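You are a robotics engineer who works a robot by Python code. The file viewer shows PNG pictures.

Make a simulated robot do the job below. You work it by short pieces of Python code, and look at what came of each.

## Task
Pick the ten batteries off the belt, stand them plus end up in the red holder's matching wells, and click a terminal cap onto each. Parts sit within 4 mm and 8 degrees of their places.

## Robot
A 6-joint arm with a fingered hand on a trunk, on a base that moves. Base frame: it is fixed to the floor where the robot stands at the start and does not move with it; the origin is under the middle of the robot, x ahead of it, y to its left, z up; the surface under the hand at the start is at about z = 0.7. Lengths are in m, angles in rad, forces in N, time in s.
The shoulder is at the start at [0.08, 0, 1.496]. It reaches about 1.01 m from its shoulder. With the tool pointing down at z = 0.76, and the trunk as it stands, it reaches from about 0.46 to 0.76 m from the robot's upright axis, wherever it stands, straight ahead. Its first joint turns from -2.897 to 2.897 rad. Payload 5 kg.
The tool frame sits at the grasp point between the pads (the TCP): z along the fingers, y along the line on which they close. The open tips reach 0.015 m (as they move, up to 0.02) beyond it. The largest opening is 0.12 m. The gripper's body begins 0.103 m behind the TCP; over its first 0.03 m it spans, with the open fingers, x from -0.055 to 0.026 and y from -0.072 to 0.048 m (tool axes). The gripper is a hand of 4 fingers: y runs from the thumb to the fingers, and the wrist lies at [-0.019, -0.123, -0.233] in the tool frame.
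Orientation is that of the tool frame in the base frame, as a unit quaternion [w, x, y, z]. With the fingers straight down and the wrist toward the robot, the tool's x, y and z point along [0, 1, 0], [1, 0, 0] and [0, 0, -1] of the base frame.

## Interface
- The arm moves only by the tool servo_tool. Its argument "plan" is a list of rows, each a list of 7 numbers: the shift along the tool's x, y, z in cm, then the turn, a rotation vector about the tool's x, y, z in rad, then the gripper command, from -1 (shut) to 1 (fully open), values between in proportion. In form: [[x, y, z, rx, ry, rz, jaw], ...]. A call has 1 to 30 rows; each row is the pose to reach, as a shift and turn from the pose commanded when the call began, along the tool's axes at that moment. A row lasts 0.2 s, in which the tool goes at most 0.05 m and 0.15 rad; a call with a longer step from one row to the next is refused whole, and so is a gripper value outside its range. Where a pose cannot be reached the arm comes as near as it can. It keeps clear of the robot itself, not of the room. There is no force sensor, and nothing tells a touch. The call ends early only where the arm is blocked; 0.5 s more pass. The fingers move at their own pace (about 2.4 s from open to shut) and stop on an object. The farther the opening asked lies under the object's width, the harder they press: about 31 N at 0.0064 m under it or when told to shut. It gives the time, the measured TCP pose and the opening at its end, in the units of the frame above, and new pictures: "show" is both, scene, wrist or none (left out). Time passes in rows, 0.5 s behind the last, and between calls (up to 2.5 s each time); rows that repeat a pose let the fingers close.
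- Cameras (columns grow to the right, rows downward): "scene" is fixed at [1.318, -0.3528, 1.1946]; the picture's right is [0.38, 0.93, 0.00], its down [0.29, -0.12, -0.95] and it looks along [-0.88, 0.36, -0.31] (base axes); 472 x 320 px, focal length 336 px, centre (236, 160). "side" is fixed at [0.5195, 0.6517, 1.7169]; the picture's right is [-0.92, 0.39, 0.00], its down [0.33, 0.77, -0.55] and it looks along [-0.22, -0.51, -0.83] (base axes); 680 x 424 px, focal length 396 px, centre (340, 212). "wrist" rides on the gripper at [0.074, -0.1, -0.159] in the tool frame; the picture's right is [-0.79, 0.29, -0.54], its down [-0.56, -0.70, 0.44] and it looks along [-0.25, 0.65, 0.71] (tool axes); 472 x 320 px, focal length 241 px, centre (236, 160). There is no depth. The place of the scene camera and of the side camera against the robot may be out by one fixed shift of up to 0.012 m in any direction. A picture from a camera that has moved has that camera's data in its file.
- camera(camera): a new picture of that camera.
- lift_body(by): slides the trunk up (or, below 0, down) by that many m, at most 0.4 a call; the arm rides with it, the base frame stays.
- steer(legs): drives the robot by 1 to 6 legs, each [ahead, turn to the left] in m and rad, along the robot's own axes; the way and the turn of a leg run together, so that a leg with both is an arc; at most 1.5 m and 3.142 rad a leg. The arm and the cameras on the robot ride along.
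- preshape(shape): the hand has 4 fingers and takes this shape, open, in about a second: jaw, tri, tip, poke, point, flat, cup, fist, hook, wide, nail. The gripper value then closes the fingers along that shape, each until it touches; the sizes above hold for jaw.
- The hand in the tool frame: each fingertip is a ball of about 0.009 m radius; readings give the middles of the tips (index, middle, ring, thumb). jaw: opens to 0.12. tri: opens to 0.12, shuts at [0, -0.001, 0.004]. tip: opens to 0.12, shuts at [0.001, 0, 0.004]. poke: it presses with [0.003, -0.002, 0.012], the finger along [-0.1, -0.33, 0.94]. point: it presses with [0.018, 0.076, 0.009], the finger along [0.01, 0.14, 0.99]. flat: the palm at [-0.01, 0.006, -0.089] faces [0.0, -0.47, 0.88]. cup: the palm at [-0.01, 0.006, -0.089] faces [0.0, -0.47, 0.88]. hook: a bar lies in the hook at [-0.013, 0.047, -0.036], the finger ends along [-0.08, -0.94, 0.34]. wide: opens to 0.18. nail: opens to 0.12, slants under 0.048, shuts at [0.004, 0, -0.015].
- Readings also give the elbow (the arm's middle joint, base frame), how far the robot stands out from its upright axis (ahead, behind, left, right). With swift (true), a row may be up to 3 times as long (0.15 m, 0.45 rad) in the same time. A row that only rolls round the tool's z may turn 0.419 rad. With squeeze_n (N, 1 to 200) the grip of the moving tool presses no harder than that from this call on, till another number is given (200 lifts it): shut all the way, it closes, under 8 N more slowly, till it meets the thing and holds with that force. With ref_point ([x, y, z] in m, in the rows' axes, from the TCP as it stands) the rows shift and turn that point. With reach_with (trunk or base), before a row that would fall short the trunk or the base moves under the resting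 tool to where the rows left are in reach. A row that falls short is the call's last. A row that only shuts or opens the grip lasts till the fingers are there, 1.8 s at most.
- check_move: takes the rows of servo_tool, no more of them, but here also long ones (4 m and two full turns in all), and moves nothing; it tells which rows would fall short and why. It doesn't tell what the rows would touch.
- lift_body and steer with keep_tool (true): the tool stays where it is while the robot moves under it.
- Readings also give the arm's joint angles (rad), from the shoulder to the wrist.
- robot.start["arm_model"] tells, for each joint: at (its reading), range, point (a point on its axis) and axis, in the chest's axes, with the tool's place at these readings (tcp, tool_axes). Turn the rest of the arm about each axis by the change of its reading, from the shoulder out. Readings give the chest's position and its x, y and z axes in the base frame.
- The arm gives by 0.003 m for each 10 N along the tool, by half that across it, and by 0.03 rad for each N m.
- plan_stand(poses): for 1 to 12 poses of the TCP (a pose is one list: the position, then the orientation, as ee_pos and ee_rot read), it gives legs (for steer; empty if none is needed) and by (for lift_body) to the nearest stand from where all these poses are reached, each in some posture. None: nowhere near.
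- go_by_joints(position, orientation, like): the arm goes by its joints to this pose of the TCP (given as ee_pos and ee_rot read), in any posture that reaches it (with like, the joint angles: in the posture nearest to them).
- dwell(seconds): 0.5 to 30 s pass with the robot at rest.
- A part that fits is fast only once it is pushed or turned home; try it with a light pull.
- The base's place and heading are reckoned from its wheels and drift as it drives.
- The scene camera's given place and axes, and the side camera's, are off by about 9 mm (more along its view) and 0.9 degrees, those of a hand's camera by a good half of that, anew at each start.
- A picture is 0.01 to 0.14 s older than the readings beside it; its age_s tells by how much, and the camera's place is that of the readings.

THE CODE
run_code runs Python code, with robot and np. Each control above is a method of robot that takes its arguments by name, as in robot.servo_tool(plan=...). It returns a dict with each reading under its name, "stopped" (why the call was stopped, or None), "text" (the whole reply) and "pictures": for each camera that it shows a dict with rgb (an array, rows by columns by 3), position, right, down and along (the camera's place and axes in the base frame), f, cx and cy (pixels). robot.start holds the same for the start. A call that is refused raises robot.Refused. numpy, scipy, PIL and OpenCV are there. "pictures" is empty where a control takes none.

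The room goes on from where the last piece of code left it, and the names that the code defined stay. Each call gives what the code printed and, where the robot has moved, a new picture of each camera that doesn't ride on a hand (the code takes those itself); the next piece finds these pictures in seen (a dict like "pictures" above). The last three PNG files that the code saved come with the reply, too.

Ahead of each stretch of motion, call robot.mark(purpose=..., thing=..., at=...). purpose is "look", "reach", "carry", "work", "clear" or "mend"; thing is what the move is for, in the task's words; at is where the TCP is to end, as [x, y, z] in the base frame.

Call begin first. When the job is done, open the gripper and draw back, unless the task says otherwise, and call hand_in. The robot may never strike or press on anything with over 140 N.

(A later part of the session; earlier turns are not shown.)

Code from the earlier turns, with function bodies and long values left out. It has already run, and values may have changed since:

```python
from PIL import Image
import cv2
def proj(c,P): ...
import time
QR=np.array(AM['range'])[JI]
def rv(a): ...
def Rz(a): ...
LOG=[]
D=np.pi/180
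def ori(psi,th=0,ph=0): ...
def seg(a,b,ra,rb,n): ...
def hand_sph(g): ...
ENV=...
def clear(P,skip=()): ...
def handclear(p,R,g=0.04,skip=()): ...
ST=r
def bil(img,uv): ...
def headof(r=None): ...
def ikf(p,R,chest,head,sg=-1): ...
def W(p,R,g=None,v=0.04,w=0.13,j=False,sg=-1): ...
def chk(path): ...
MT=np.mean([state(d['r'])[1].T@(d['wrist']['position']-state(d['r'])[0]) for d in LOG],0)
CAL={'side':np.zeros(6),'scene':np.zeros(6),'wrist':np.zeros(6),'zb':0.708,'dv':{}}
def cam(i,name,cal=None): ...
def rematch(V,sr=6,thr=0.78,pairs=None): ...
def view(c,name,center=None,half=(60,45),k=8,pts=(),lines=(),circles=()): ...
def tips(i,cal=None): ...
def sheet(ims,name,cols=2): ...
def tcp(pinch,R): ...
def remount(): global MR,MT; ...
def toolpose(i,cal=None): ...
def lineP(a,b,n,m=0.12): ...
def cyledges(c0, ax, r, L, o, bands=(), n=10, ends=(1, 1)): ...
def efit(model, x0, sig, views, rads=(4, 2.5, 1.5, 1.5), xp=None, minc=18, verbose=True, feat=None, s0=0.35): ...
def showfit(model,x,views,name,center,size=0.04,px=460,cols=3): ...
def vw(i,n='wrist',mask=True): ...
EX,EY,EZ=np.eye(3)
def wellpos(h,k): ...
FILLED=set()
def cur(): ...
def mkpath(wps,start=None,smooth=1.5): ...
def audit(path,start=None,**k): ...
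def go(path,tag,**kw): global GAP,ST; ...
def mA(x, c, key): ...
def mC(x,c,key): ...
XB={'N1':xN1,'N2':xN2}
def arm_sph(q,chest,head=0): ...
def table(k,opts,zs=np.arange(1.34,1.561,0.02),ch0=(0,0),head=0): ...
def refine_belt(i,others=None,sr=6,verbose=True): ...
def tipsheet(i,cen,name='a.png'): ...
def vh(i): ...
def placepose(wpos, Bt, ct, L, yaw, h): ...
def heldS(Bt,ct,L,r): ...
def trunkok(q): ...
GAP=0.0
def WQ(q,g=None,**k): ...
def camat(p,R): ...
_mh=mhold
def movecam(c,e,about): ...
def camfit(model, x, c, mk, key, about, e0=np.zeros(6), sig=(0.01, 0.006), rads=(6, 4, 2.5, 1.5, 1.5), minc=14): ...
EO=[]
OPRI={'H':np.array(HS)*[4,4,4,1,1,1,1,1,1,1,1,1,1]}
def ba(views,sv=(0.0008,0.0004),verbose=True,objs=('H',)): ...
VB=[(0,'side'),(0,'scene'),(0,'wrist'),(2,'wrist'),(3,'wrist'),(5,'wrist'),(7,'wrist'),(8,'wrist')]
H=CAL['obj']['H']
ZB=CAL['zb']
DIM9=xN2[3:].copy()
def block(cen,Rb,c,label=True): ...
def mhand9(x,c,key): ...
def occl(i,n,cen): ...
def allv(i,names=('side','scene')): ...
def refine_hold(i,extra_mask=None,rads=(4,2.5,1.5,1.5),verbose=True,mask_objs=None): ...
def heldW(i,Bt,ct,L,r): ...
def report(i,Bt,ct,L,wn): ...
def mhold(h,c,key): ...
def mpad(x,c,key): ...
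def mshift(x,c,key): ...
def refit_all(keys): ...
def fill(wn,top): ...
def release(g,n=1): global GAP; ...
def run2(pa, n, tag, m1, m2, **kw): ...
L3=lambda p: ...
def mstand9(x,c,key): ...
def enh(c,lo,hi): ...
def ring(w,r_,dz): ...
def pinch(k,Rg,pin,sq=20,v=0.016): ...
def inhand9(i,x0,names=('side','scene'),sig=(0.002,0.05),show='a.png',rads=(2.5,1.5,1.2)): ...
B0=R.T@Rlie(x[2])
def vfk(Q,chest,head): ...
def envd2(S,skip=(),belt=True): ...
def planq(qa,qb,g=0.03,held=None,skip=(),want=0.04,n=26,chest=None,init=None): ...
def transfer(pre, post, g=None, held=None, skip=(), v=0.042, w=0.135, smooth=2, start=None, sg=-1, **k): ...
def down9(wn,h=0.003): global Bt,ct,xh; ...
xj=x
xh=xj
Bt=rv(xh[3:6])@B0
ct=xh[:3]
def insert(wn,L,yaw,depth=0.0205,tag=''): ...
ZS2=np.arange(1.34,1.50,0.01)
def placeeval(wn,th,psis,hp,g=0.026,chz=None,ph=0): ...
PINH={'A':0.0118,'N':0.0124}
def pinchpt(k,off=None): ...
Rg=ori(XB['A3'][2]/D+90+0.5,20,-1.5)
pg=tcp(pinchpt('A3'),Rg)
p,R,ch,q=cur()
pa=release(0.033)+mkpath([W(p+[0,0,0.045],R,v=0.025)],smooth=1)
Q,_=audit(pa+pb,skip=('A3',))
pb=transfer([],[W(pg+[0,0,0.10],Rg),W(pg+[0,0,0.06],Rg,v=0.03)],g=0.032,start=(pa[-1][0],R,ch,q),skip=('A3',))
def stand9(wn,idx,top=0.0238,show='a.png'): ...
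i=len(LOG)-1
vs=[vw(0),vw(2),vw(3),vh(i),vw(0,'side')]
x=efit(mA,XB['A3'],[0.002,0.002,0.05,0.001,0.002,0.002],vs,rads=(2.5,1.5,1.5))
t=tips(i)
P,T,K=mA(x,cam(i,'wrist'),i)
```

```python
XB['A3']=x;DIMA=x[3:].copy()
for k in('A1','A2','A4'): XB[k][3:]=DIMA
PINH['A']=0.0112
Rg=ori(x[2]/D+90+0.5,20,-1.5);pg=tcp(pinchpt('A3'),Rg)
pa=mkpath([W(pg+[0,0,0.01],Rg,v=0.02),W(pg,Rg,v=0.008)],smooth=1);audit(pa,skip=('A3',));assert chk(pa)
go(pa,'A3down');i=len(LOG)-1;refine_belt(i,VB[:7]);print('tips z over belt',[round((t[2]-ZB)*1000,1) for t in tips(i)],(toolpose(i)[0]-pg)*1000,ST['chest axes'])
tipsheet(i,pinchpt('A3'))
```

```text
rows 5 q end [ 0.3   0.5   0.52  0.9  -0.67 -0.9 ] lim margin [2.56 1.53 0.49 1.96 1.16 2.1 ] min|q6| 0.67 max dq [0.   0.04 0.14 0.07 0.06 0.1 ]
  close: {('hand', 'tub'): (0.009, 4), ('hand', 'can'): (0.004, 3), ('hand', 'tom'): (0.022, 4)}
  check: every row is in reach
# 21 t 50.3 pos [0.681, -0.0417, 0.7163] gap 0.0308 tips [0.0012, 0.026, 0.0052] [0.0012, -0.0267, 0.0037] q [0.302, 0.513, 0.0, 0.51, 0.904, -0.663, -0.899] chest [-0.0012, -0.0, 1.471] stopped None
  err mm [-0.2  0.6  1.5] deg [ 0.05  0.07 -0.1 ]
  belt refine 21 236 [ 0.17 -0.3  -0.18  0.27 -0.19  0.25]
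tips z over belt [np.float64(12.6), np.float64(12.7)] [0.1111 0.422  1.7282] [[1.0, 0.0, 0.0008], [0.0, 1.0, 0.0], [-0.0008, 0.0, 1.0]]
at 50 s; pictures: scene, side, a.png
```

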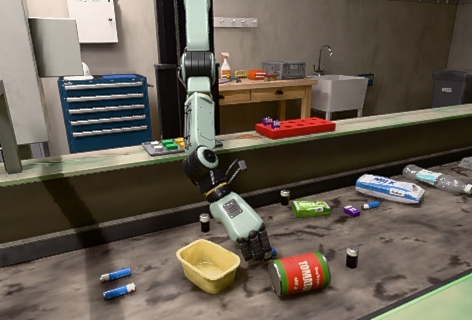

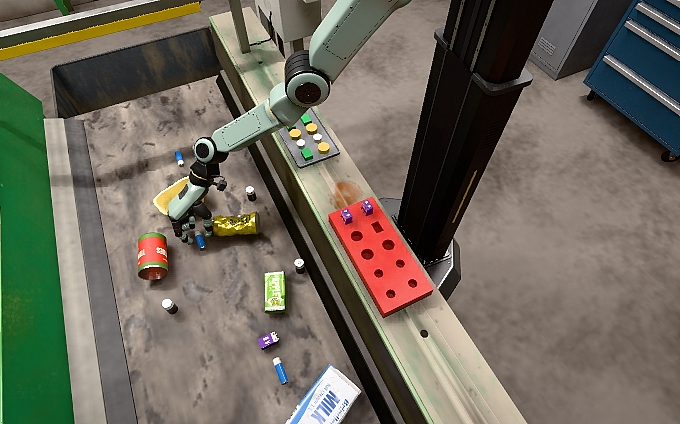

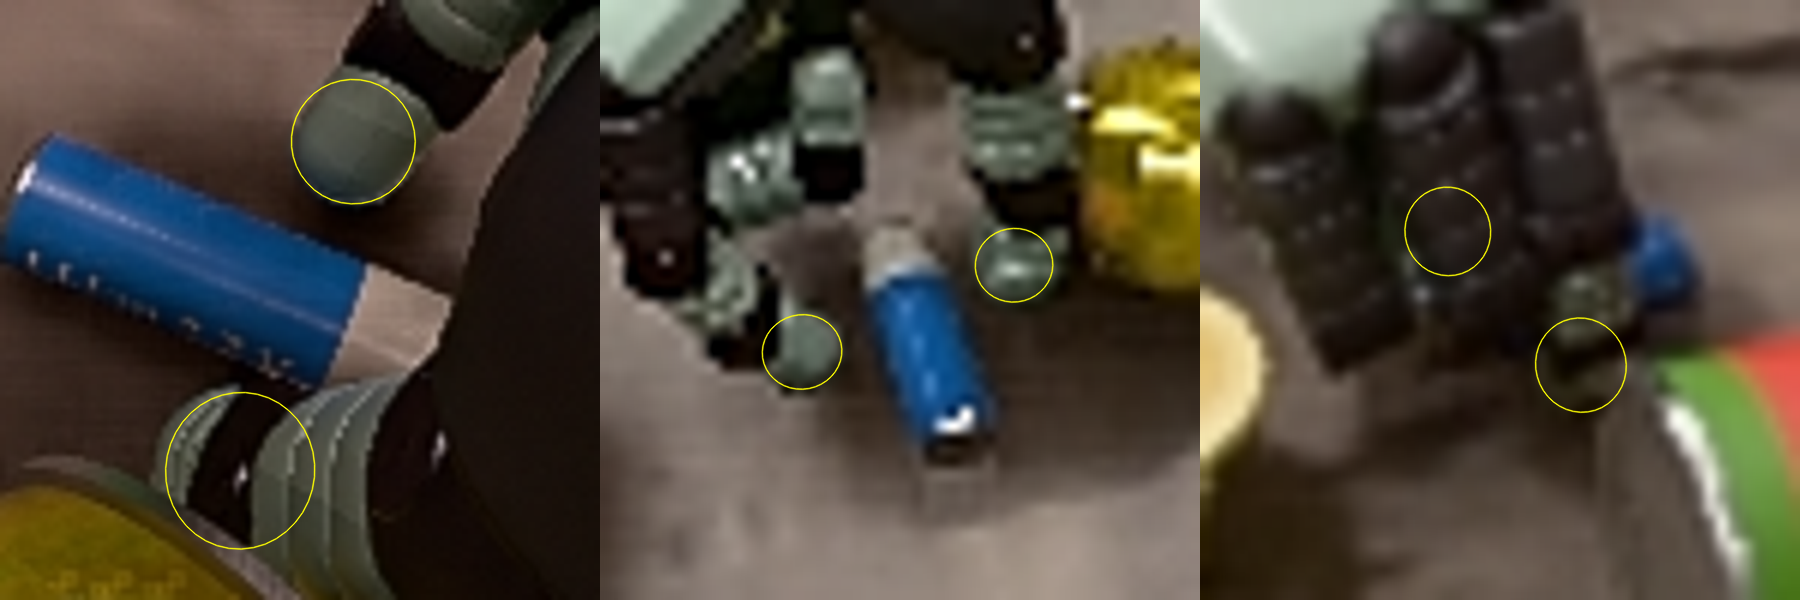

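```python
PINH={'A':0.0131,'N':0.0134}
p,R,ch,q=cur();p2=p+[0,0,0.0019]
go([(p2,R,GAP),(p2,R,0.0)],'A3grip');ENV.pop('A3');i0=len(LOG)-1;refine_belt(i0,VB[:7])
def cylframe(b):
    b=b/np.linalg.norm(b);x_=EY-b*b[1];x_/=np.linalg.norm(x_);return np.c_[x_,np.cross(b,x_),b]
def mhandA(x,c,key):
    p,R=toolpose(key);Bc=B0@rv([x[3],x[4],0]);ax=R@Bc[:,2];return cyledges(p+R@x[:3]-ax*DIMC[1]/2,ax,DIMC[0],DIMC[1],c['position'],bands=(DIMC[2],),n=16)
def inhandA(idx,x0,names=('side','scene'),sig=(0.002,0.05),show='a.png',rads=(2.5,1.5,1.2),pin=True):
    global Bt,ct
    vs=sum([allv(i,names) for i in idx],[]);sg=[sig[0]]*3+[sig[1]]*2;i=idx[-1]
    x=efit(mhandA,x0,sg,[vh(i)],rads=rads,minc=10,verbose=False);print('  wrist only',x);x=efit(mhandA,x,sg,vs,rads=(1.5,1.2),minc=10,xp=x0)
    p,R=toolpose(i);Bt=cylframe((B0@rv([x[3],x[4],0]))[:,2]);ct=x[:3];f=np.array(LOG[i]['r']['fingertips']);print('  pinch in cell frame mm',(Bt.T@((f[0]+f[3])/2-ct)*1000).round(1),'axis',Bt[:,2])
    if show: showfit(mhandA,x,allv(i,names),show,p+R@x[:3],px=520,size=0.045)
    return x
def initA(k,i):
    global B0,DIMC
    x=XB[k];p,R=toolpose(i);DIMC=DIMA;B0=cylframe(R.T@np.array([np.cos(x[2]),np.sin(x[2]),0]));return np.r_[R.T@(np.r_[x[:2],ZB+DIMA[0]]-p),0,0]
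x0=initA('A3',i0);print(x0);xh=inhandA([i0],x0,names=('side',),show='b.png')
if ST['finger_gap']>0.008:
    p,R,ch,q=cur();robot.mark(purpose='carry',thing='blue cell',at=L3(wellpos(H,'a2')+[0,0,0.02]))
    pa=mkpath([W(p+[0,0,0.025],R,v=0.018),W(p+[0,0.005,0.11],R)],smooth=1.5);go(pa,'A3lift');i=len(LOG)-1;refine_belt(i,VB[:7])
    xh=inhandA([i],xh,rads=(4,2.5,1.5,1.2))
```

```text
# 22 t 51.9 pos [0.6807, -0.0409, 0.716] gap 0.0115 tips [0.0017, 0.0135, 0.005] [0.0003, -0.0165, 0.0028] q [0.302, 0.503, 0.0, 0.529, 0.899, -0.667, -0.892] chest [-0.0006, 0.0019, 1.4708] stopped None
  err mm [-0.7  1.4 -2.6] deg [ 0.   -0.08  0.07]
  belt refine 22 246 [-0.03 -0.26 -0.21  0.17 -0.62 -0.02]
[ 0.0078 -0.0002  0.0102  0.      0.    ]
  wrist only [ 0.0071 -0.0018  0.0096 -0.0597  0.0695]
fit [ 0.0073 -0.0017  0.0105  0.0039  0.0975] 
 +- [0.0002 0.0002 0.0003 0.0172 0.0107] 
 n,med [(24, 0.23), (57, 0.24)]
  pinch in cell frame mm [-0.5  4.1  8.1] axis [-0.9369  0.0896 -0.338 ]
# 23 t 53.4 pos [0.6796, -0.037, 0.8261] gap 0.0122 tips [0.0017, 0.0129, 0.0054] [0.0009, -0.0158, 0.0028] q [0.291, 0.314, 0.0, 1.194, 0.597, -1.016, -0.447] chest [-0.0001, 0.0017, 1.4708] stopped None
  err mm [-1.1  0.   0.4] deg [-0.07 -0.05 -0.01]
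  belt refine 23 398 [-0.72  0.15 -0.36  0.6  -0.01 -0.03]
  wrist only [ 0.0076 -0.0007  0.0109 -0.014   0.0273]
fit [ 0.008  -0.0012  0.0102 -0.0114  0.0357] 
 +- [0.0001 0.0001 0.0002 0.0095 0.0076] 
 n,med [(24, 0.32), (57, 0.22), (40, 0.33)]
  pinch in cell frame mm [-0.5  3.3  8.4] axis [-0.9349  0.0279 -0.3537]
at 53 s; pictures: scene, side, b.png, a.png
```

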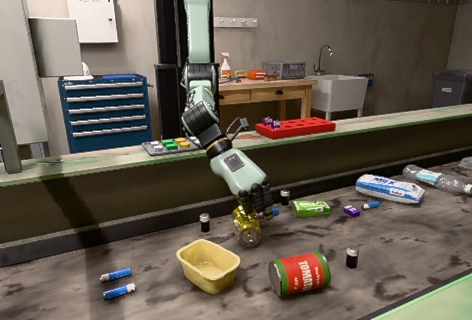

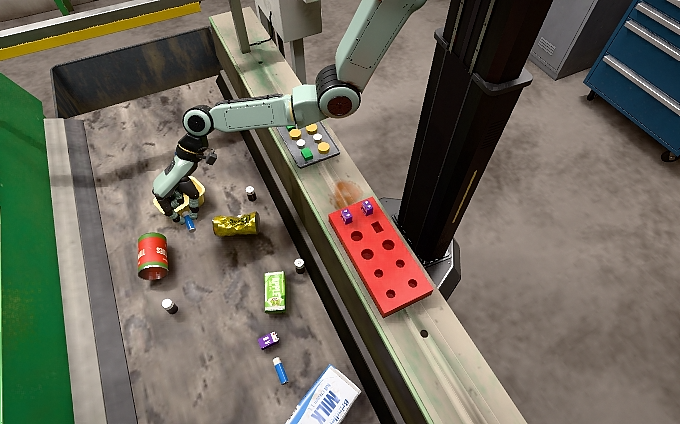

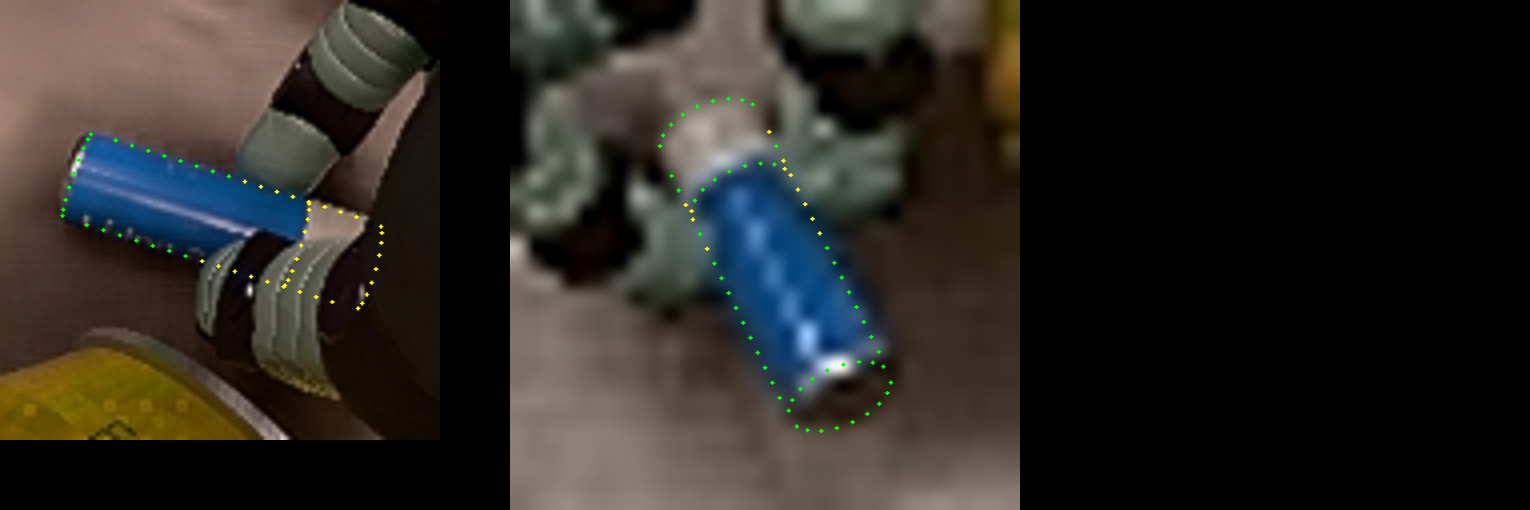

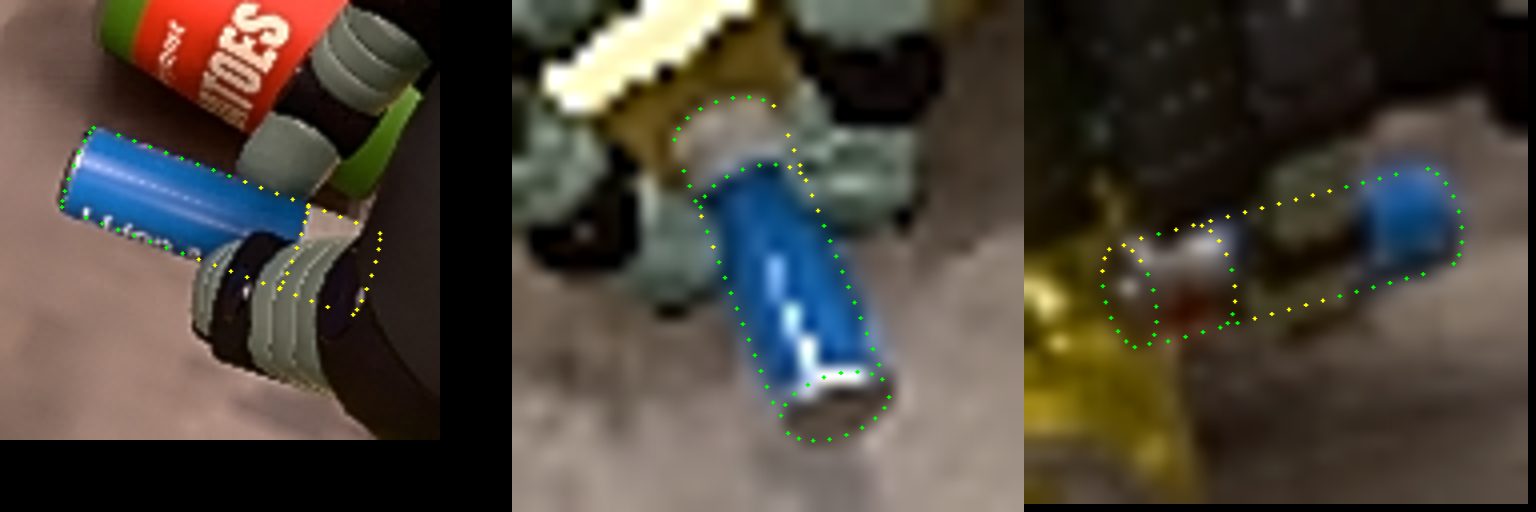

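```python
def carryA(wn,psi,h=0.03,pre=(),up=0.025,**k):
    global PSI
    PSI=psi*D;hd_=heldS(Bt,ct,DIMC[1],DIMC[0]+0.001);pp,Rp=placepose(wellpos(H,wn),Bt,ct,DIMC[1],PSI,h)
    pa=transfer(list(pre),[W(pp+[0,0,up],Rp),W(pp,Rp,v=0.02)],held=hd_,**k);Q,wst=audit(pa,held=hd_);ok=chk(pa)
    return pa,ok,wst
def overA(wn,idx=(),sig=(0.001,0.04),rads=(2.5,1.5,1.2),show='a.png',hr=(4,2.5,1.5,1.5)):
    global xh
    i=len(LOG)-1;report(i,Bt,ct,DIMC[1],wn);ob=refine_hold(i,mask_objs=heldW(i,Bt,ct,DIMC[1],DIMC[0]+0.004),rads=hr);print('  sd',efit.sd*1000)
    xh=inhandA(list(idx)+[i],xh,sig=sig,rads=rads,show=show);e=report(i,Bt,ct,DIMC[1],wn)
    c=cam(i,'wrist');view(c,'b.png',None,k=2,pts=mhold(H,c,i)[0][ob[2]]);return e
pa,ok,wst=carryA('a2',92)
if ok and min(v[0] for v in wst.values())>0.015: go(pa,'A3c');overA('a2')
```

```text
rows 20 q end [-1.52 -0.41  2.14 -1.08 -0.91 -0.2 ] lim margin [1.34 0.74 0.36 1.78 0.92 2.55] min|q6| 0.91 max dq [0.13 0.06 0.13 0.11 0.04 0.04]
  close: {('hand', 'holder'): (0.028, 19)}
  check: every row is in reach
# 24 t 57.8 pos [0.2966, 0.3485, 1.002] gap 0.0111 tips [0.0017, 0.0129, 0.0054] [0.0012, -0.0163, 0.0043] q [-1.52, -0.405, 0.0, 2.143, -1.08, -0.904, -0.201] chest [-0.0005, 0.002, 1.4708] stopped None
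  err mm [ 0.7 -0.3  0.6] deg [ 0.11 -0.15 -0.12]
  bottom-well mm [ 0.75 -0.32 30.61] tilt deg [-0.16 -0.1 ] yaw -1.64
  camfit 24 [-0.4 -1.1 -0.2 -0.7 -0.4 -1. ] 168 0.11
  sd [0.5205 0.586  0.8002 0.0743 0.0592 0.0427]
  wrist only [ 0.0079 -0.0019  0.0103 -0.02    0.0529]
fit [ 0.0077 -0.0019  0.0111  0.0016  0.0074] 
 +- [0.0001 0.0001 0.0001 0.0076 0.0068] 
 n,med [(25, 0.27), (60, 0.32), (61, 0.23)]
  pinch in cell frame mm [0.2 3.7 8. ] axis [-0.9398 -0.0004 -0.3416]
  bottom-well mm [ 2.01  0.24 31.56] tilt deg [ 0.6  -1.77] yaw -1.63
at 58 s; pictures: scene, side, a.png, b.png
```

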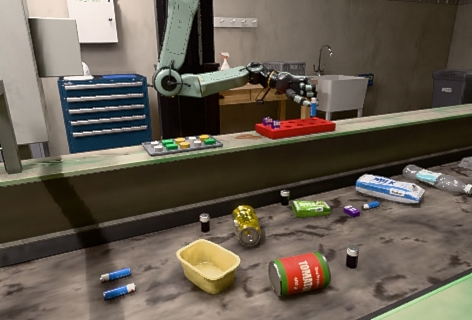

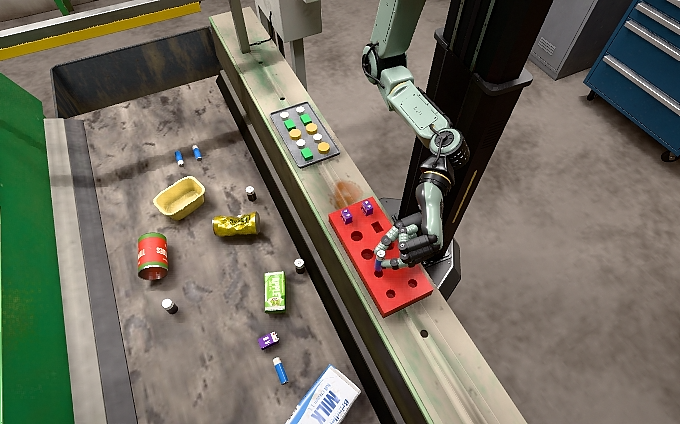

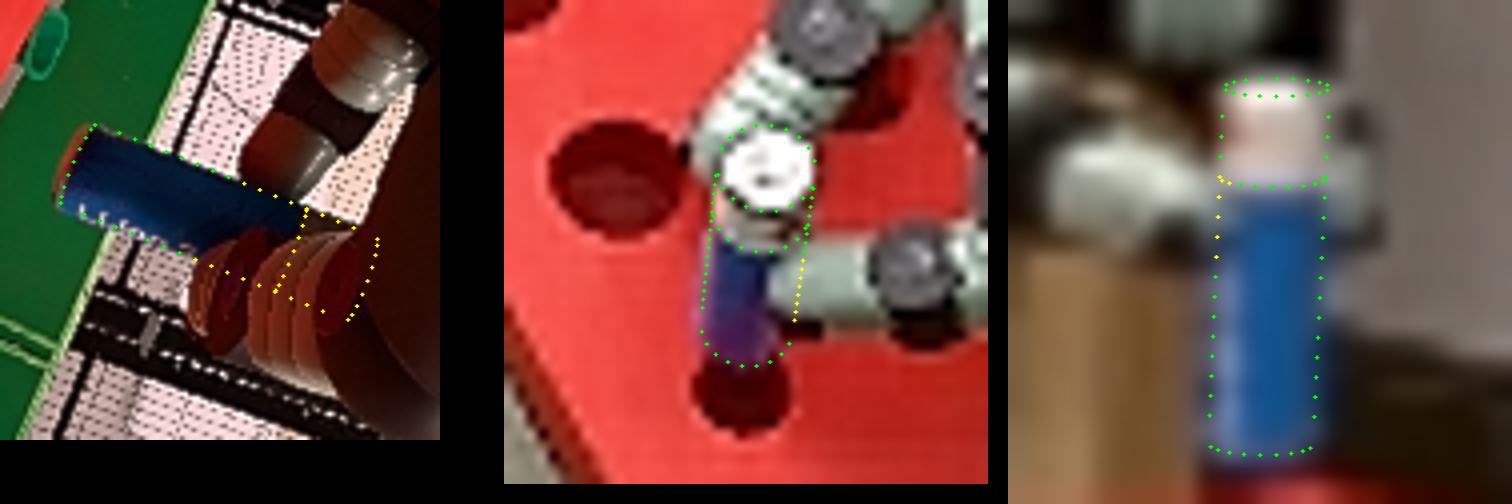

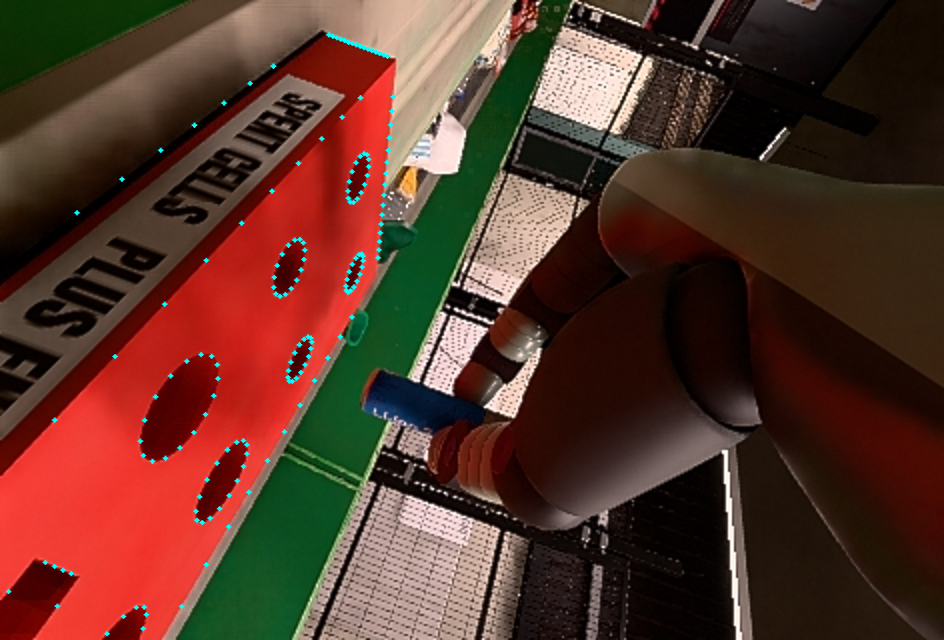

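```python
RH=Rz(H[3]);rs=0.0002
gy,gz2=np.meshgrid(np.arange(0.135,-0.135,-rs)-rs/2,np.arange(0,-0.03,-rs)-rs/2)
Pl=H[:3]+(-H[4]-0.0001)*RH[:,0]+gy[...,None]*RH[:,1]+gz2[...,None]*EZ
TL=[]
for k in(12,16,17,19,24):
    c=cam(k,'wrist');t=bil(c['rgb'],proj(c,Pl));TL.append(np.clip(t.astype(float)*2,0,255).astype(np.uint8))
Image.fromarray(np.concatenate(TL,0)).save('a.png')
```

```text
at 58 s; pictures: a.png
```

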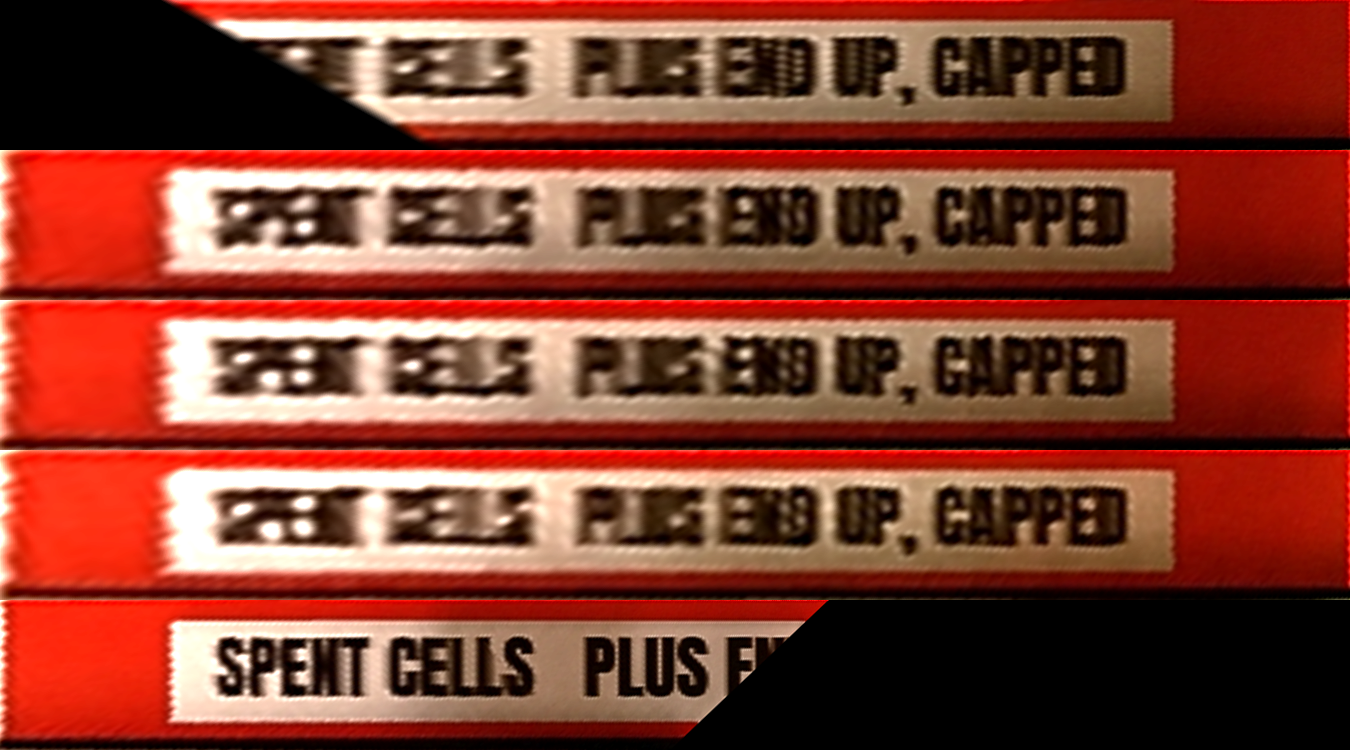

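```python
def mhold(h,c,key):
    if c['f']>300: return _mh(h,c,key)
    P,T,K=_mh(h,c,key);o=c['position'];v=o-P;el=v[:,2]/np.linalg.norm(v,axis=1);K=K.copy();K[192:]&=el[192:]>0.17
    R=Rz(h[3]);ol=R.T@(o-h[:3]);pt=lambda y,z:np.array(h[:3])+R@np.array([-h[4]-h[13],y,z]);E=[lineP(pt(h[14],h[16]),pt(h[15],h[16]),20,0.03),lineP(pt(h[14],h[17]),pt(h[15],h[17]),20,0.03),lineP(pt(h[14],h[16]),pt(h[14],h[17]),8),lineP(pt(h[15],h[16]),pt(h[15],h[17]),8),lineP(pt(h[18],-0.009),pt(h[18],-0.018),6,0)]
    Pn=np.concatenate([e[0] for e in E]);Tn=np.concatenate([e[1] for e in E]);vis=np.full(len(Pn),ol[0]<-h[4]-0.02)
    res=np.linalg.norm(proj(c,Pn+R[:,1]*0.001)-proj(c,Pn),axis=1);vis[40:]&=res[40:]>0.7
    return np.r_[P,Pn],np.r_[T,Tn],np.r_[K,vis]
H=np.r_[H[:13],0.0005,-0.1,0.1,-0.004,-0.024,0.018];CAL['obj']['H']=H.copy();OPRI['H']=np.r_[OPRI['H'][:13],0.0005,0.001,0.001,0.001,0.001,0.001]
FH={8:set(),9:set(),10:set(),12:{'n1'},16:{'n1'},17:{'n1'},19:{'n1','n2'},24:{'n1','n2'}}
EO=[e for e in EO if e[1]!='wrist'];keep=set(FILLED)
for k,fl in FH.items():
    FILLED.clear();FILLED.update(fl);p,R=toolpose(k);mo=np.array(seg(p+R@[0,0,0.005],p+R@[0.035,0,0.017],0.019,0.016,4)) if k not in(12,19) else None
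    ob=refine_hold(k,mask_objs=mo,rads=(2.5,1.5,1.5));EO.append((k,'wrist',mhold,'H',ob))
FILLED.clear();FILLED.update(keep)
VB=[(0,'side'),(0,'scene'),(0,'wrist'),(2,'wrist'),(3,'wrist'),(7,'wrist'),(13,'wrist'),(15,'wrist'),(20,'wrist'),(23,'wrist')]
BM=rematch(VB,sr=5,pairs=lambda a,b:a[1]!='wrist' or (a[0],b[0]) in((0,2),(2,3),(2,7),(3,13),(7,15),(13,15),(20,23),(2,23),(7,20)));print(len(BM))
dv0=dict(CAL['dv']);remount();print(MT)
t0=time.time();so=ba([0,2,3,7,13,15,20,23]+list(FH),sv=(0.0008,0.0004));print(time.time()-t0);H=CAL['obj']['H'];ZB=CAL['zb']
```

```text
camfit 8 [-0.7 -0.   0.3 -0.   0.  -0.6] 46 0.08
  camfit 9 [-0.2 -0.3 -0.4  0.2  0.1  0.5] 296 0.1
  camfit 10 [-0.9 -1.7 -1.1 -0.1 -0.9 -0.6] 159 0.15
  camfit 12 [-0.2 -1.3  0.   0.4 -0.7 -0.2] 213 0.11
  camfit 16 [-1.5  0.2 -0.8  0.1  0.3 -0.2] 313 0.1
  camfit 17 [-0.9  0.2 -1.2  0.2 -0.6 -0.8] 242 0.11
  camfit 19 [-0.7 -0.1 -0.9  0.7 -0.4 -0.8] 300 0.12
  camfit 24 [-0.1 -0.9  1.  -0.7 -0.4 -1. ] 205 0.11
26
[ 0.0735 -0.1005 -0.1591]
side [-0.0014 -0.0007  0.0126 -0.0002  0.0028  0.    ] +- [0.0003 0.0006 0.0005 0.0009 0.0007 0.0009]
scene [-0.0136 -0.0053  0.0001 -0.0026 -0.0045  0.0015] +- [0.0002 0.0003 0.0006 0.0009 0.0008 0.0006]
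wrist [ 0.0008  0.0063 -0.0019 -0.0051  0.0023  0.0074] +- [0.0004 0.0003 0.0004 0.0003 0.0005 0.0006]
zb [0.7004] +- [0.0005]
0 [ 0.7  1.2 -0.2 -0.6  0.1 -0.3]
2 [-0.9  0.6 -0.4 -0.4  0.1 -0.1]
3 [ 0.1 -0.8  0.4  0.  -0.1  0.4]
7 [-0.3 -1.   0.7  0.6  0.1  0.3]
13 [-0.4  0.3 -0.   0.2  0.5 -0.2]
15 [ 0.3 -0.4 -0.3 -0.4 -0.4 -0.2]
20 [-0.6  0.  -0.2  0.1 -0.1 -0. ]
23 [-1.   0.4 -0.   0.5 -0.   0.1]
8 [ 0.2 -0.  -0.1  0.1 -0.3  0.1]
9 [-0.3  0.2 -0.2 -0.  -0.5 -1. ]
10 [0.2 0.7 0.  0.2 0.5 0.2]
12 [-0.2  0.7 -0.6 -0.3  0.4 -0.3]
16 [ 0.6  0.1  0.2 -0.1 -0.6 -0.2]
17 [ 0.1 -0.   0.6 -0.1  0.3  0.4]
19 [ 0.2  0.2  0.5 -0.6  0.1  0.4]
24 [0.1 0.7 0.1 0.8 0.  0.5]
H [ 0.2798  0.2954  0.9302  0.0609  0.06    0.1349  0.0302  0.0541  0.052   0.0096  0.0137  0.0188  0.0279  0.0003 -0.0999  0.1004 -0.004  -0.0242  0.0177]
cost 436.4726880978518 n 6740
[(0, 'side', 0.08), (0, 'scene', 0.23), (8, 'wrist', 0.09), (9, 'wrist', 0.09), (10, 'wrist', 0.11), (12, 'wrist', 0.09), (16, 'wrist', 0.09), (17, 'wrist', 0.09), (19, 'wrist', 0.11), (24, 'wrist', 0.08)]
41.04360747337341
at 58 s; pictures: none, as the robot has not moved
```

```python
xh=inhandA([24],xh,sig=(0.001,0.04),show=None);report(24,Bt,ct,DIMC[1],'a2')
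def downA(wn,h=0.005,idx=None,**k):
    prev=len(LOG)-1;pp,Rp=placepose(wellpos(H,wn),Bt,ct,DIMC[1],PSI,h)
    pa=mkpath([W(pp+[0,0,0.007],Rp,v=0.014,w=0.06),W(pp,Rp,v=0.007)],smooth=1);audit(pa);assert chk(pa)
    go(pa,wn+'near');return overA(wn,idx=[prev] if idx is None else idx,sig=(0.001,0.03),rads=(1.5,1.2),hr=(2.5,1.5,1.5),**k)
e=downA('a2')
```

```text
wrist only [ 0.0076 -0.0016  0.0106 -0.0192  0.0485]
fit [ 0.0075 -0.0015  0.0114  0.0011  0.0041] 
 +- [0.0001 0.0001 0.0001 0.0075 0.0067] 
 n,med [(25, 0.27), (60, 0.31), (61, 0.22)]
  pinch in cell frame mm [-0.2  4.1  7.9] axis [-0.9397 -0.0037 -0.342 ]
  bottom-well mm [ 2.13  0.27 31.61] tilt deg [ 0.55 -1.94] yaw -1.58
rows 4 q end [-1.53 -0.4   2.07 -1.13 -0.9  -0.15] lim margin [1.33 0.74 0.43 1.74 1.1  2.81] min|q6| 0.9 max dq [0.01 0.   0.03 0.02 0.   0.02]
  close: {}
  check: every row is in reach
# 25 t 59.0 pos [0.2937, 0.35, 0.9765] gap 0.0111 tips [0.0017, 0.0129, 0.0054] [0.0012, -0.0163, 0.0043] q [-1.543, -0.398, 0.0, 2.066, -1.126, -0.906, -0.145] chest [-0.0005, 0.0019, 1.4708] stopped None
  err mm [-1.7  0.1 -0.4] deg [ 0.08  0.24 -0.04]
  bottom-well mm [-1.9   0.26  4.53] tilt deg [ 0.23 -0.1 ] yaw -1.53
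  camfit 25 [-0.7 -1.5  1.  -0.4  0.6  0. ] 180 0.1
  sd [0.4623 0.5754 0.651  0.0613 0.0598 0.0408]
  wrist only [ 0.0077 -0.0016  0.011  -0.0116  0.0391]
fit [ 0.0075 -0.0014  0.0116 -0.0029  0.0277] 
 +- [0.0001 0.0001 0.0001 0.0058 0.0053] 
 n,med [(24, 0.35), (59, 0.4), (61, 0.22), (24, 0.25), (59, 0.48), (61, 0.26)]
  pinch in cell frame mm [-0.5  4.3  8. ] axis [-0.9381  0.0199 -0.3458]
  bottom-well mm [-1.3  -0.95  4.37] tilt deg [0.12 1.22] yaw -1.58
at 59 s; pictures: scene, side, a.png, b.png
```

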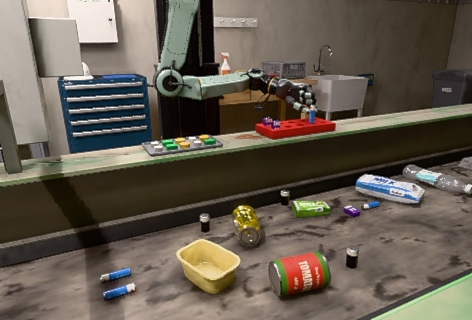

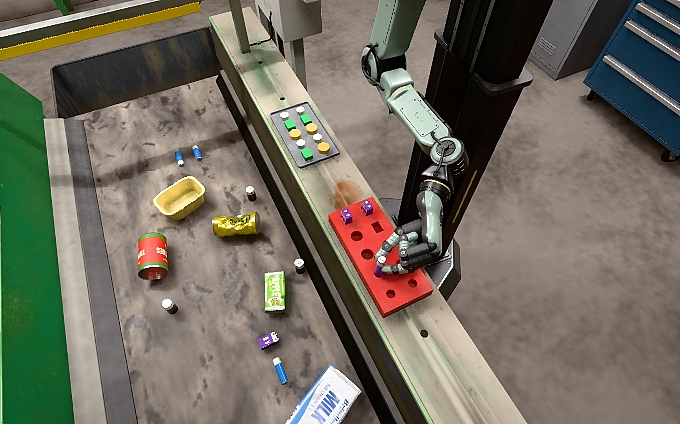

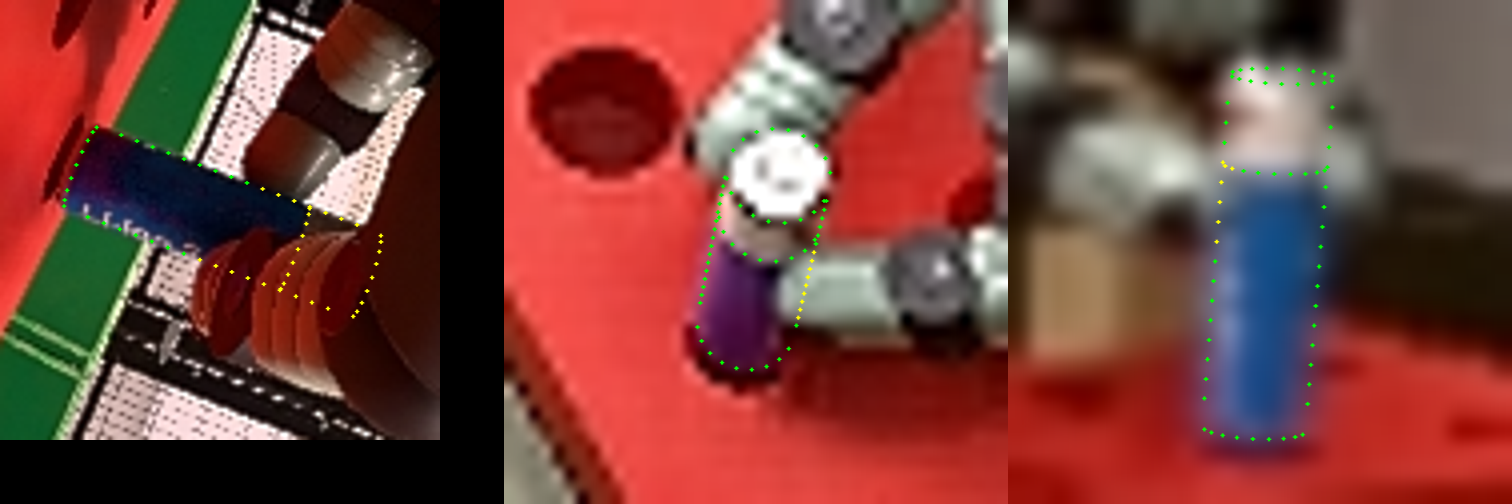

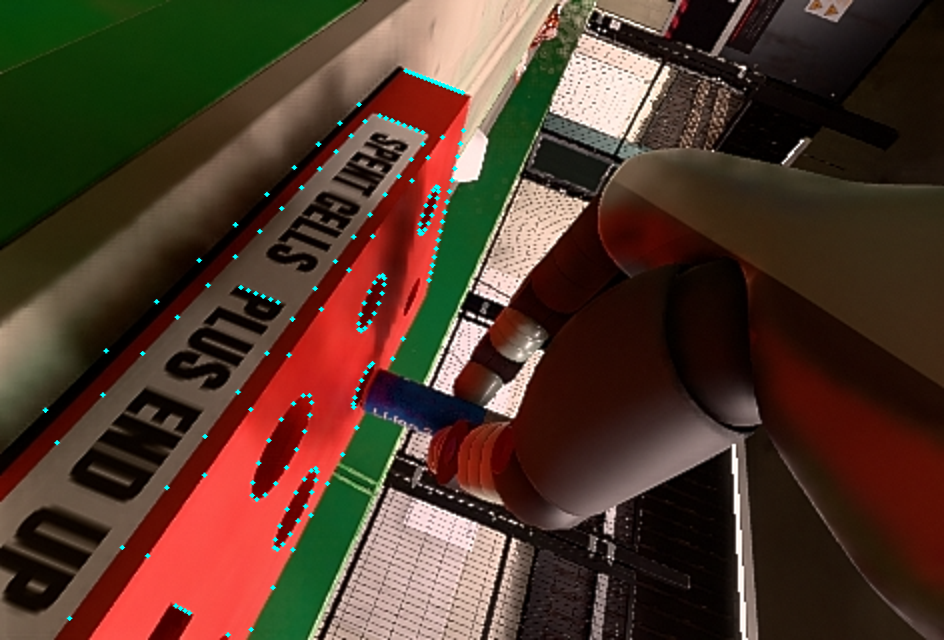

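```python
GAM={241:1.0,396:1.0,335:1.0}
def findedge(c,P,T,rad,mask=None,minc=18,feat=None):
    u=proj(c,P);t=proj(c,P+T*1e-4)-u;t/=np.linalg.norm(t,axis=1)[:,None]+1e-12;nn=np.c_[-t[:,1],t[:,0]];gm=GAM[int(c['f'])]
    img=c['rgb'].astype(np.float32) if feat is None else feat(c['rgb'].astype(np.float32));ss=np.arange(-rad-1.5,rad+1.51,0.25);h,w=img.shape[:2]
    il=img if gm==1 else(255*(np.maximum(img,0)/255)**gm).astype(np.float32);pr=0;pl=0
    for dt in(-0.7,0,0.7):
        uv=np.clip(u[:,None]+ss[None,:,None]*nn[:,None]+dt*t[:,None]-0.5,-50,2000).astype(np.float32);a,b=uv[...,0].copy(),uv[...,1].copy()
        pr=pr+cv2.remap(img,a,b,cv2.INTER_LINEAR,borderMode=cv2.BORDER_REPLICATE).reshape(len(u),len(ss),-1)/3
        pl=pl+cv2.remap(il,a,b,cv2.INTER_LINEAR,borderMode=cv2.BORDER_REPLICATE).reshape(len(u),len(ss),-1)/3
    k=4;g=np.linalg.norm(pr[:,2*k:]-pr[:,:-2*k],axis=2);sg=ss[k:-k];gw=g*np.exp(-0.5*(sg/(rad*1.1))**2);i=gw.argmax(1);off=np.zeros(len(u));con=g[np.arange(len(u)),i]
    for j in range(len(u)):
        m=i[j]+k;a,b=max(m-6,0),min(m+6,len(ss)-1);d=pl[j,b]-pl[j,a];f=(pl[j,a:b+1]-pl[j,a])@d/(d@d+1e-9)
        x=np.where((f[:-1]<0.5)&(f[1:]>=0.5))[0]
        if not len(x): con[j]=0;continue
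        x=x[np.abs(x+a-m).argmin()];off[j]=ss[a+x]+0.25*(0.5-f[x])/(f[x+1]-f[x])
    ok=(con>minc)&(u[:,0]>2)&(u[:,0]<w-2)&(u[:,1]>2)&(u[:,1]<h-2)&((P-c['position'])@c['along']>0.02)
    if mask is not None: ok&=mask[np.clip(u[:,1].astype(int),0,h-1),np.clip(u[:,0].astype(int),0,w-1)]==0
    return u+nn*off[:,None],nn,ok
for gm in(1.0,2.2):
    for k in GAM: GAM[k]=gm
    print('gamma',gm)
    for nm,vs in(('wrist',[vw(20),vw(23),vw(2)]),('side',[vw(0,'side')]),('scene',[vw(0,'scene')])):
        x=efit(mC,XB['C3'],[0.002,0.002,0.002,0.002,0.002],vs,rads=(2,1.5,1.5),verbose=False)
        r_=np.concatenate([((proj(c,mC(x,c,k)[0][ok])-e)*nn).sum(1) for (c,_,k),(e,nn,ok) in zip(vs,efit.obs)]);print(' C3',nm,x,np.median(np.abs(r_)).round(3))
    for nm,vs in(('side',[vw(0,'side')]),('scene',[vw(0,'scene')])):
        x=efit(mhold,H,[1e-3]*3+[1e-3]+[1e-3]*3+[1e-6]*2+[1e-3]*4+[1e-6]*6,vs,rads=(1.5,1.5),verbose=False);c=vs[0][0];e,nn,ok=efit.obs[0];print(' H',nm,(x[:13]-H[:13])*1000,np.median(np.abs(((proj(c,mhold(x,c,0)[0][ok])-e)*nn).sum(1))).round(3))
    for idx in([24],[25],[24,25]):
        x=efit(mhandA,xh,[0.002]*3+[0.05]*2,sum([allv(i) for i in idx],[]),rads=(1.5,1.2,1.2),minc=10,verbose=False);report(25,cylframe((B0@rv([x[3],x[4],0]))[:,2]),x[:3],DIMC[1],'a2')
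```

```text
gamma 1.0
 C3 wrist [0.7889 0.1469 0.0126 0.0484 0.0347] 0.267
 C3 side [0.7885 0.1466 0.012  0.0483 0.0342] 0.161
 C3 scene [0.7869 0.1483 0.0126 0.0486 0.0337] 0.184
 H side [-0.0662 -0.1307 -0.1867  0.0106  0.0178  0.0864  1.1944 -0.     -0.     -0.0272 -0.0885 -0.1104 -0.0011] 0.075
 H scene [ 0.091   0.1508 -0.1965 -0.0551 -1.4074  0.2367 -0.1996  0.      0.      0.      0.      0.      0.    ] 0.171
  bottom-well mm [-1.46 -0.43  4.46] tilt deg [0.22 0.11] yaw -1.58
  bottom-well mm [-1.28 -1.19  4.33] tilt deg [0.18 1.79] yaw -1.58
  bottom-well mm [-1.25 -0.94  4.39] tilt deg [0.07 1.23] yaw -1.58
gamma 2.2
 C3 wrist [0.7889 0.1468 0.0128 0.0482 0.0352] 0.245
 C3 side [0.7887 0.1467 0.0121 0.0484 0.0339] 0.178
 C3 scene [0.7872 0.1479 0.0131 0.0485 0.0349] 0.174
 H side [-0.0465 -0.185  -0.2099  0.3412 -0.0448  0.0649  1.1945 -0.     -0.      0.0655  0.0412  0.1107  0.2171] 0.07
 H scene [ 0.2308  0.2707 -0.1789 -0.0751 -0.9403  0.4349  0.3687  0.      0.      0.      0.      0.      0.    ] 0.109
  bottom-well mm [-1.59 -0.61  4.31] tilt deg [0.1  0.48] yaw -1.58
  bottom-well mm [-0.8  -0.68  4.14] tilt deg [-0.54  0.9 ] yaw -1.59
  bottom-well mm [-1.3  -0.85  4.22] tilt deg [-0.03  1.09] yaw -1.59
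at 59 s; pictures: none, as the robot has not moved
```

```python
xh=efit(mhandA,xh,[0.002]*3+[0.05]*2,allv(24)+allv(25),rads=(1.5,1.2,1.2),minc=10,verbose=False);xh[4]-=0.004;Bt=cylframe((B0@rv([xh[3],xh[4],0]))[:,2]);ct=xh[:3]
def startA(wn,h0=0.0035,h1=-0.002,fixtilt=0.7,off=(0,0)):
    p,R=cur()[:2];w=wellpos(H,wn)+[off[0],off[1],0];ax=(R@Bt)[:,2];Rn=rv(np.cross(ax,EZ)*fixtilt)@R
    P=lambda h:w+[0,0,h]-Rn@(ct-Bt[:,2]*DIMC[1]/2)
    pa=[(P(h0),Rn,0),(P(h0-0.0005),Rn,0),(P((h0+h1)/2),Rn,0),(P(h1),Rn,0)];go(pa,wn+'start');i=len(LOG)-1;report(i,Bt,ct,DIMC[1],wn);return i
def slip(i,j,name='a.png',cen=None):
    a,b=LOG[i]['wrist'],LOG[j]['wrist'];ims=[view(c,None,(225,205),(50,40),6) for c in(a,b)]
    p,R=toolpose(j);ims+=showfit(mhandA,xh,allv(j),None,p+R@ct,px=560,size=0.045);sheet(ims,name,3)
i=startA('a2');ob=refine_hold(i,mask_objs=heldW(i,Bt,ct,DIMC[1],DIMC[0]+0.004),rads=(2.5,1.5,1.5));report(i,Bt,ct,DIMC[1],'a2');slip(i-1,i)
```

```text
# 26 t 60.1 pos [0.2961, 0.3511, 0.9693] gap 0.0111 tips [0.0017, 0.0129, 0.0054] [0.0012, -0.0163, 0.0043] q [-1.538, -0.398, 0.0, 2.046, -1.147, -0.89, -0.113] chest [-0.0005, 0.0019, 1.4708] stopped None
  err mm [-0.   1.1 -0.3] deg [-0.11 -0.23 -0.04]
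  bottom-well mm [ 0.19  1.03 -2.25] tilt deg [-0.24  0.39] yaw -1.62
  camfit 26 [-0.1 -0.3 -0.2 -0.2  0.7 -0.7] 131 0.08
  bottom-well mm [ 0.35  0.31 -1.51] tilt deg [-0.22  0.38] yaw -1.61
at 60 s; pictures: scene, side, a.png
```

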